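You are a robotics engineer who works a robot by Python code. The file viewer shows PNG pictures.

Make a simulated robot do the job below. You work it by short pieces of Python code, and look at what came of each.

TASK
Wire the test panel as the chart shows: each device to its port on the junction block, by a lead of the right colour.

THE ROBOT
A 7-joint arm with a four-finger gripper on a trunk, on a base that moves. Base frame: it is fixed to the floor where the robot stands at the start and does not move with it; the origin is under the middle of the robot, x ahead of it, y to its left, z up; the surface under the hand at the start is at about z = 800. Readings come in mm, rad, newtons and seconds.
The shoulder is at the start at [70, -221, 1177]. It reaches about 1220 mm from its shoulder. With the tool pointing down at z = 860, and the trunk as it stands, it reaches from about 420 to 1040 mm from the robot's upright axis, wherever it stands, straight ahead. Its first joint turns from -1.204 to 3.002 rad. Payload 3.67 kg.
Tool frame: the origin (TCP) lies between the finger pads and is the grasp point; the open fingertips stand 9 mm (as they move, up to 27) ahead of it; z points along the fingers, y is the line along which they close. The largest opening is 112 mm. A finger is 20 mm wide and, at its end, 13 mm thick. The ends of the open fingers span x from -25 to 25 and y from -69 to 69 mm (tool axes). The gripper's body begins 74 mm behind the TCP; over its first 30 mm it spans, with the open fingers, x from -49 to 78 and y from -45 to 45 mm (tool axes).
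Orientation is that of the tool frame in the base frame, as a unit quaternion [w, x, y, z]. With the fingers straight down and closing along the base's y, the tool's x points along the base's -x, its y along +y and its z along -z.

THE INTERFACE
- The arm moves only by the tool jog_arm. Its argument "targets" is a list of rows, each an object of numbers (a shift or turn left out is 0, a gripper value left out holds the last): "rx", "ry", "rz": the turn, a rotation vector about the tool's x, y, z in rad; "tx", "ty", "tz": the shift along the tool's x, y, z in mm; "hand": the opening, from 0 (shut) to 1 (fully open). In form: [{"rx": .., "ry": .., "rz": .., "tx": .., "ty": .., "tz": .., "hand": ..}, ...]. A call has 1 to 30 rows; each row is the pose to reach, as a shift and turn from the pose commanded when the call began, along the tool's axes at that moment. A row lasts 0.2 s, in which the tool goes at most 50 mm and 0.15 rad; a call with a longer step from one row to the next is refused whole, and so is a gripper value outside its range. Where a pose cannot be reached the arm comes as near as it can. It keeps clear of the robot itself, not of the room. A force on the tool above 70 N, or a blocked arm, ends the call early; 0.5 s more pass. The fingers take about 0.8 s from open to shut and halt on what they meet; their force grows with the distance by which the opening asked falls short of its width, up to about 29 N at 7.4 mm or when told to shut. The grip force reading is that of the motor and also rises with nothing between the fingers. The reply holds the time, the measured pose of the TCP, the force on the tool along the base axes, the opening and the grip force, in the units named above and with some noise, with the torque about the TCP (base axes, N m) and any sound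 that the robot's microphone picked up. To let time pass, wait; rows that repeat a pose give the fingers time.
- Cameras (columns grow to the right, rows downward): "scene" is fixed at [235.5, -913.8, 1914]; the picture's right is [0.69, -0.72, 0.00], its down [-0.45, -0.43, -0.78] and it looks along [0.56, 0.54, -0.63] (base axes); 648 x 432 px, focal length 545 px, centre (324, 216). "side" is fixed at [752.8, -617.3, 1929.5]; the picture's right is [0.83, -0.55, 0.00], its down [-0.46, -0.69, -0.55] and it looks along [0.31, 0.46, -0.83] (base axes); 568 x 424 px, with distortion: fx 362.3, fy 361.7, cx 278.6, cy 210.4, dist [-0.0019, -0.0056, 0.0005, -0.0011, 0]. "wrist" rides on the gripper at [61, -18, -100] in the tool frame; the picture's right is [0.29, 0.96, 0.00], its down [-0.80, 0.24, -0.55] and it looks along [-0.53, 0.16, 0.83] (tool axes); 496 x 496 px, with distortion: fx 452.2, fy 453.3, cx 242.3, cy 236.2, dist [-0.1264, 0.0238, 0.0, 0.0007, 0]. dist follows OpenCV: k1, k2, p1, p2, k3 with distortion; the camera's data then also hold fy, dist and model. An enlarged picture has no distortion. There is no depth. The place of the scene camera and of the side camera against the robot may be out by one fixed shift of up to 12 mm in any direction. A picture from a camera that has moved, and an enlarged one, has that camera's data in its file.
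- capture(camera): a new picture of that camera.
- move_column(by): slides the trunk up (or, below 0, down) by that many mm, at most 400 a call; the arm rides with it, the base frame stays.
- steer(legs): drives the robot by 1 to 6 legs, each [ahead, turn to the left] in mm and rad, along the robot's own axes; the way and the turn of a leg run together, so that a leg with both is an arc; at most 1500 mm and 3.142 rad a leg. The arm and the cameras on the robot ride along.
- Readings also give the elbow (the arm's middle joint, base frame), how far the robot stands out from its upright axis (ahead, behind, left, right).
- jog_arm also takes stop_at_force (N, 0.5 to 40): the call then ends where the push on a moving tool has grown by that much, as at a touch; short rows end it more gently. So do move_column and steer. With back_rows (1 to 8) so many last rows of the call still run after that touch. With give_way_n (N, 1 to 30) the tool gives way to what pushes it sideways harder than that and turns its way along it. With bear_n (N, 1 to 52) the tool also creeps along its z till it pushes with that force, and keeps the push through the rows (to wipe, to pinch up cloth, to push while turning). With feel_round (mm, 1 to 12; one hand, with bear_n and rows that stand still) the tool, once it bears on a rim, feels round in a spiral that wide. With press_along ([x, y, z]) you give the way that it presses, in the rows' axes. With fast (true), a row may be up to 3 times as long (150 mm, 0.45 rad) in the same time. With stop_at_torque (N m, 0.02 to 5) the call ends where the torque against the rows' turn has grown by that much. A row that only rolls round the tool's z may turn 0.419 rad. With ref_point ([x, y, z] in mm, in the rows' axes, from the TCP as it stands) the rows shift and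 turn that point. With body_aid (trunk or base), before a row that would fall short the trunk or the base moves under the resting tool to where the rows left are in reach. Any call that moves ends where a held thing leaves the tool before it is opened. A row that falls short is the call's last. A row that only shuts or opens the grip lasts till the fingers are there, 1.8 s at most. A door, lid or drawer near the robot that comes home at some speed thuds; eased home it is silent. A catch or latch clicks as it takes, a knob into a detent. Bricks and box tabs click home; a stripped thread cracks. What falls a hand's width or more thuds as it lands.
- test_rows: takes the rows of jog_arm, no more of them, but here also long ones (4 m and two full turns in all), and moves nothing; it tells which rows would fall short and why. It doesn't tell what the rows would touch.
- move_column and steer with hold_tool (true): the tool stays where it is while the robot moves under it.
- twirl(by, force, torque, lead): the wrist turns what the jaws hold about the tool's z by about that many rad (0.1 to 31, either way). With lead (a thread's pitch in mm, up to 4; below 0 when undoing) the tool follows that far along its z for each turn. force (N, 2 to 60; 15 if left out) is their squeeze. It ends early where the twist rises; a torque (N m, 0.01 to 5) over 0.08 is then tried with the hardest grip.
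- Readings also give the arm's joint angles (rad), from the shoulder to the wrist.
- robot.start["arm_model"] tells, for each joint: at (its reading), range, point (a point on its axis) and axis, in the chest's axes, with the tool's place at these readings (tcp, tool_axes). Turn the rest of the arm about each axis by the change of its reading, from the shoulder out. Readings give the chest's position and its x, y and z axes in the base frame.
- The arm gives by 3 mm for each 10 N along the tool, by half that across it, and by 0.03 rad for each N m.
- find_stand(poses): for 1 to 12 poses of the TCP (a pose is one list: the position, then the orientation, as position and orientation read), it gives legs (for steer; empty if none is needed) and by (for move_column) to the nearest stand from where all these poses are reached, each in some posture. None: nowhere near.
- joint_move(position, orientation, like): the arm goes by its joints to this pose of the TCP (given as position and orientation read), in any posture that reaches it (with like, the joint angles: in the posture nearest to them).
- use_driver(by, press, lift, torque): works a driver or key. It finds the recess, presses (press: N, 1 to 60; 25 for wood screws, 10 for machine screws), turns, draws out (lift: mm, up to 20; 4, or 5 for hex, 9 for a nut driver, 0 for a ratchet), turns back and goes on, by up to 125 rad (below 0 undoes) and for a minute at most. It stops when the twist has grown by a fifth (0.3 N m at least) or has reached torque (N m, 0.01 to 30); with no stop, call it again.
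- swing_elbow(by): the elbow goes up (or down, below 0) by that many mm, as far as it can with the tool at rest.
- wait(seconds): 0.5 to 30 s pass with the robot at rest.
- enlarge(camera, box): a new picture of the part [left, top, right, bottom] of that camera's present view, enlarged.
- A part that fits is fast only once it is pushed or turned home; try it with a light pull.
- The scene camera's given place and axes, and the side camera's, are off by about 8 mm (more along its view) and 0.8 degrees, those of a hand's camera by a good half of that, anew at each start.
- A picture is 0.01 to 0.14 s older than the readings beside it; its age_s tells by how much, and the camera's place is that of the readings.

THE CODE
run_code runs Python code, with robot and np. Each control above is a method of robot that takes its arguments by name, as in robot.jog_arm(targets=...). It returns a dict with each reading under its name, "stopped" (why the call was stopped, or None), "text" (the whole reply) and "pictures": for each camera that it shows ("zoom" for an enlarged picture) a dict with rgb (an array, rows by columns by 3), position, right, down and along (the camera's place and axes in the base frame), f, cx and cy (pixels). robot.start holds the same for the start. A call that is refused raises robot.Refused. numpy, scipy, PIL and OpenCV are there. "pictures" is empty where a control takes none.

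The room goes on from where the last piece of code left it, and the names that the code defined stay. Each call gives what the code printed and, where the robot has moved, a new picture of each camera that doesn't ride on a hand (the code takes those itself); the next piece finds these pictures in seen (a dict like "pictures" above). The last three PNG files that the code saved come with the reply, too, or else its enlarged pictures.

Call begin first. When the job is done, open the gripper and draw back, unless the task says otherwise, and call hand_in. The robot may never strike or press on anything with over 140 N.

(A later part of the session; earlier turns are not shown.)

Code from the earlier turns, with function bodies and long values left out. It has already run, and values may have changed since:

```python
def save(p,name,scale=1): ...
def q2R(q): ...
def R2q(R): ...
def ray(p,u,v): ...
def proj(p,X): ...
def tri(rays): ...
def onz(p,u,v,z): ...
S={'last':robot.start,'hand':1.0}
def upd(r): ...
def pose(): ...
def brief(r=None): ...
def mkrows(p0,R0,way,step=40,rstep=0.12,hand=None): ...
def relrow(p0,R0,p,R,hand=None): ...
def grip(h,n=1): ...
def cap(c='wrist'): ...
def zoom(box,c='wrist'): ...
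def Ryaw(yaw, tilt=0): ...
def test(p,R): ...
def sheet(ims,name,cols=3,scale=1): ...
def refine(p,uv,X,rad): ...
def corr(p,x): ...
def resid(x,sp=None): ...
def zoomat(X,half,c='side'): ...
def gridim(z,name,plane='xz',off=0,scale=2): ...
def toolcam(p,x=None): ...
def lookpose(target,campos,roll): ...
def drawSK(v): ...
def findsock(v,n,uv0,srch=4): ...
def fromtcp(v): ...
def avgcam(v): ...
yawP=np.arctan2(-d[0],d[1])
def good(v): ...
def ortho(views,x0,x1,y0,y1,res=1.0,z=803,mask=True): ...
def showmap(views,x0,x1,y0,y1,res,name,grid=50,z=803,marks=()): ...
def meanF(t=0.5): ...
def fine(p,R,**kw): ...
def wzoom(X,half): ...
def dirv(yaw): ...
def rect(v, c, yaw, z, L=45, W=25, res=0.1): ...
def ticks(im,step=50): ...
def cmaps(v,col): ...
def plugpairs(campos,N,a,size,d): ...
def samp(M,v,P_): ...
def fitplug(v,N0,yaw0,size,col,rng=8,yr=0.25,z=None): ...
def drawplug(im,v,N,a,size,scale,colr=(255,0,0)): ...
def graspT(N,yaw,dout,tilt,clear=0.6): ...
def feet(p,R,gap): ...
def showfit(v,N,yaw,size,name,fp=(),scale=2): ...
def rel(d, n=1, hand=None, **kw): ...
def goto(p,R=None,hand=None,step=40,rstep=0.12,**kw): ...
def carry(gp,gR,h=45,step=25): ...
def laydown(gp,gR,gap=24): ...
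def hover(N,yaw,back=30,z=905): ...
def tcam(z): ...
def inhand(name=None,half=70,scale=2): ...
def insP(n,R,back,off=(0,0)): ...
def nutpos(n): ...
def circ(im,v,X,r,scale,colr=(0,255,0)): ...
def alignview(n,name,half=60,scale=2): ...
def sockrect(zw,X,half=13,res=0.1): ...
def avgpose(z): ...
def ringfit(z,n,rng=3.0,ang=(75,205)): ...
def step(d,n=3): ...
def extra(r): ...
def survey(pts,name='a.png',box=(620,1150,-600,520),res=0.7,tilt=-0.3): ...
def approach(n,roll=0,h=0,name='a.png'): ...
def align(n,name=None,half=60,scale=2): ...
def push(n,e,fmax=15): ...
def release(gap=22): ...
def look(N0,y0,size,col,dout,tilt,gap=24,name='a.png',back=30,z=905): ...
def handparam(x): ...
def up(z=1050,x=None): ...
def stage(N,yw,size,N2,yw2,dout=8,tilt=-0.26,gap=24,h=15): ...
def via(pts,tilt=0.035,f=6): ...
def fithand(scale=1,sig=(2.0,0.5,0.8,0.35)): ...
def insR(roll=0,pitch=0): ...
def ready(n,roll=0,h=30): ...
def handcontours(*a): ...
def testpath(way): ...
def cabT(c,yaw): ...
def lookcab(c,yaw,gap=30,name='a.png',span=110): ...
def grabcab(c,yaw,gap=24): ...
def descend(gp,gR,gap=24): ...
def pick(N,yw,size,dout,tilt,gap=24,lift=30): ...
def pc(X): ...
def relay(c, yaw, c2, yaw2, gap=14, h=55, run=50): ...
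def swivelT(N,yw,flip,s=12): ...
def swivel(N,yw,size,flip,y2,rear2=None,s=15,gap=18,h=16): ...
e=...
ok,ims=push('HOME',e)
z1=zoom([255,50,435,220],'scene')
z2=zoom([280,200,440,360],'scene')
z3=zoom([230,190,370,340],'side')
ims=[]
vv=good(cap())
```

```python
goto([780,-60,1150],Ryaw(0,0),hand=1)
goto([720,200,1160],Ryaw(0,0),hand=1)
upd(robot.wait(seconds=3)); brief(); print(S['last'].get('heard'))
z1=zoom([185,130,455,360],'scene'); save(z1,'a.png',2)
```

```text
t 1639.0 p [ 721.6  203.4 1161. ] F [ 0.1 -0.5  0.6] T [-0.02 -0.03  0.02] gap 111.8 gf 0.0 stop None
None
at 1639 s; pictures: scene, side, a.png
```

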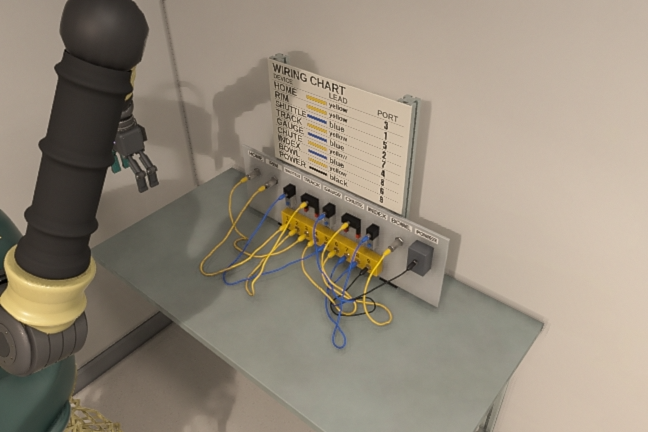

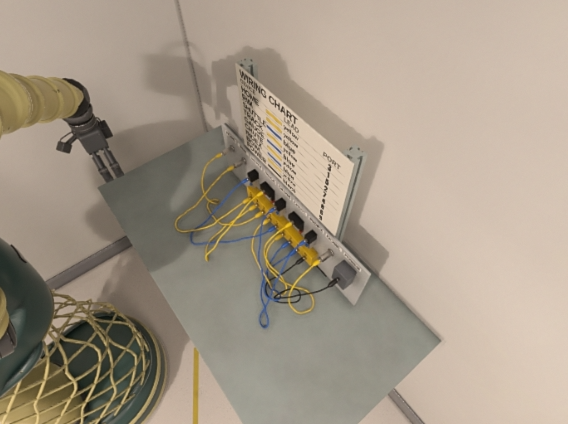

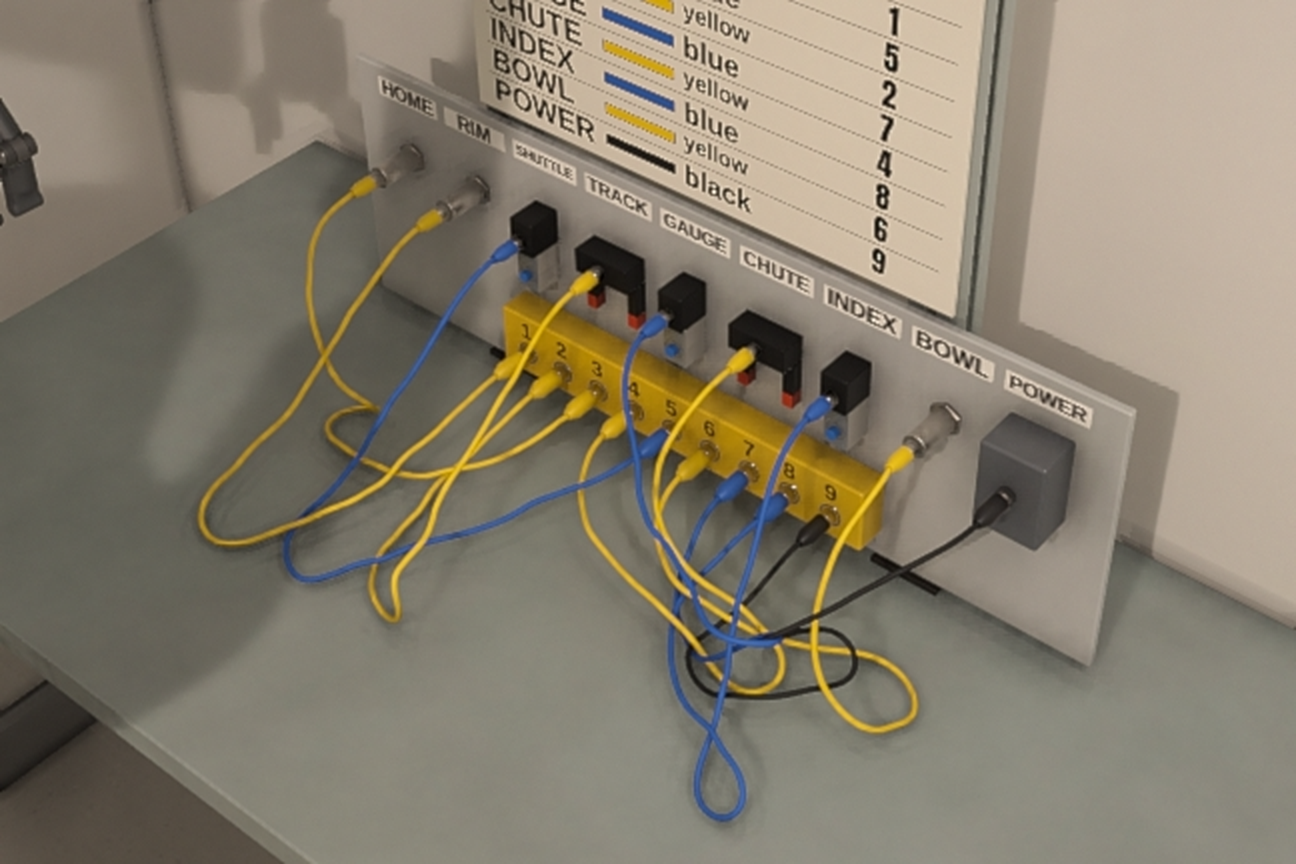

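Request:
hand_in()

```text
Handed in.
```

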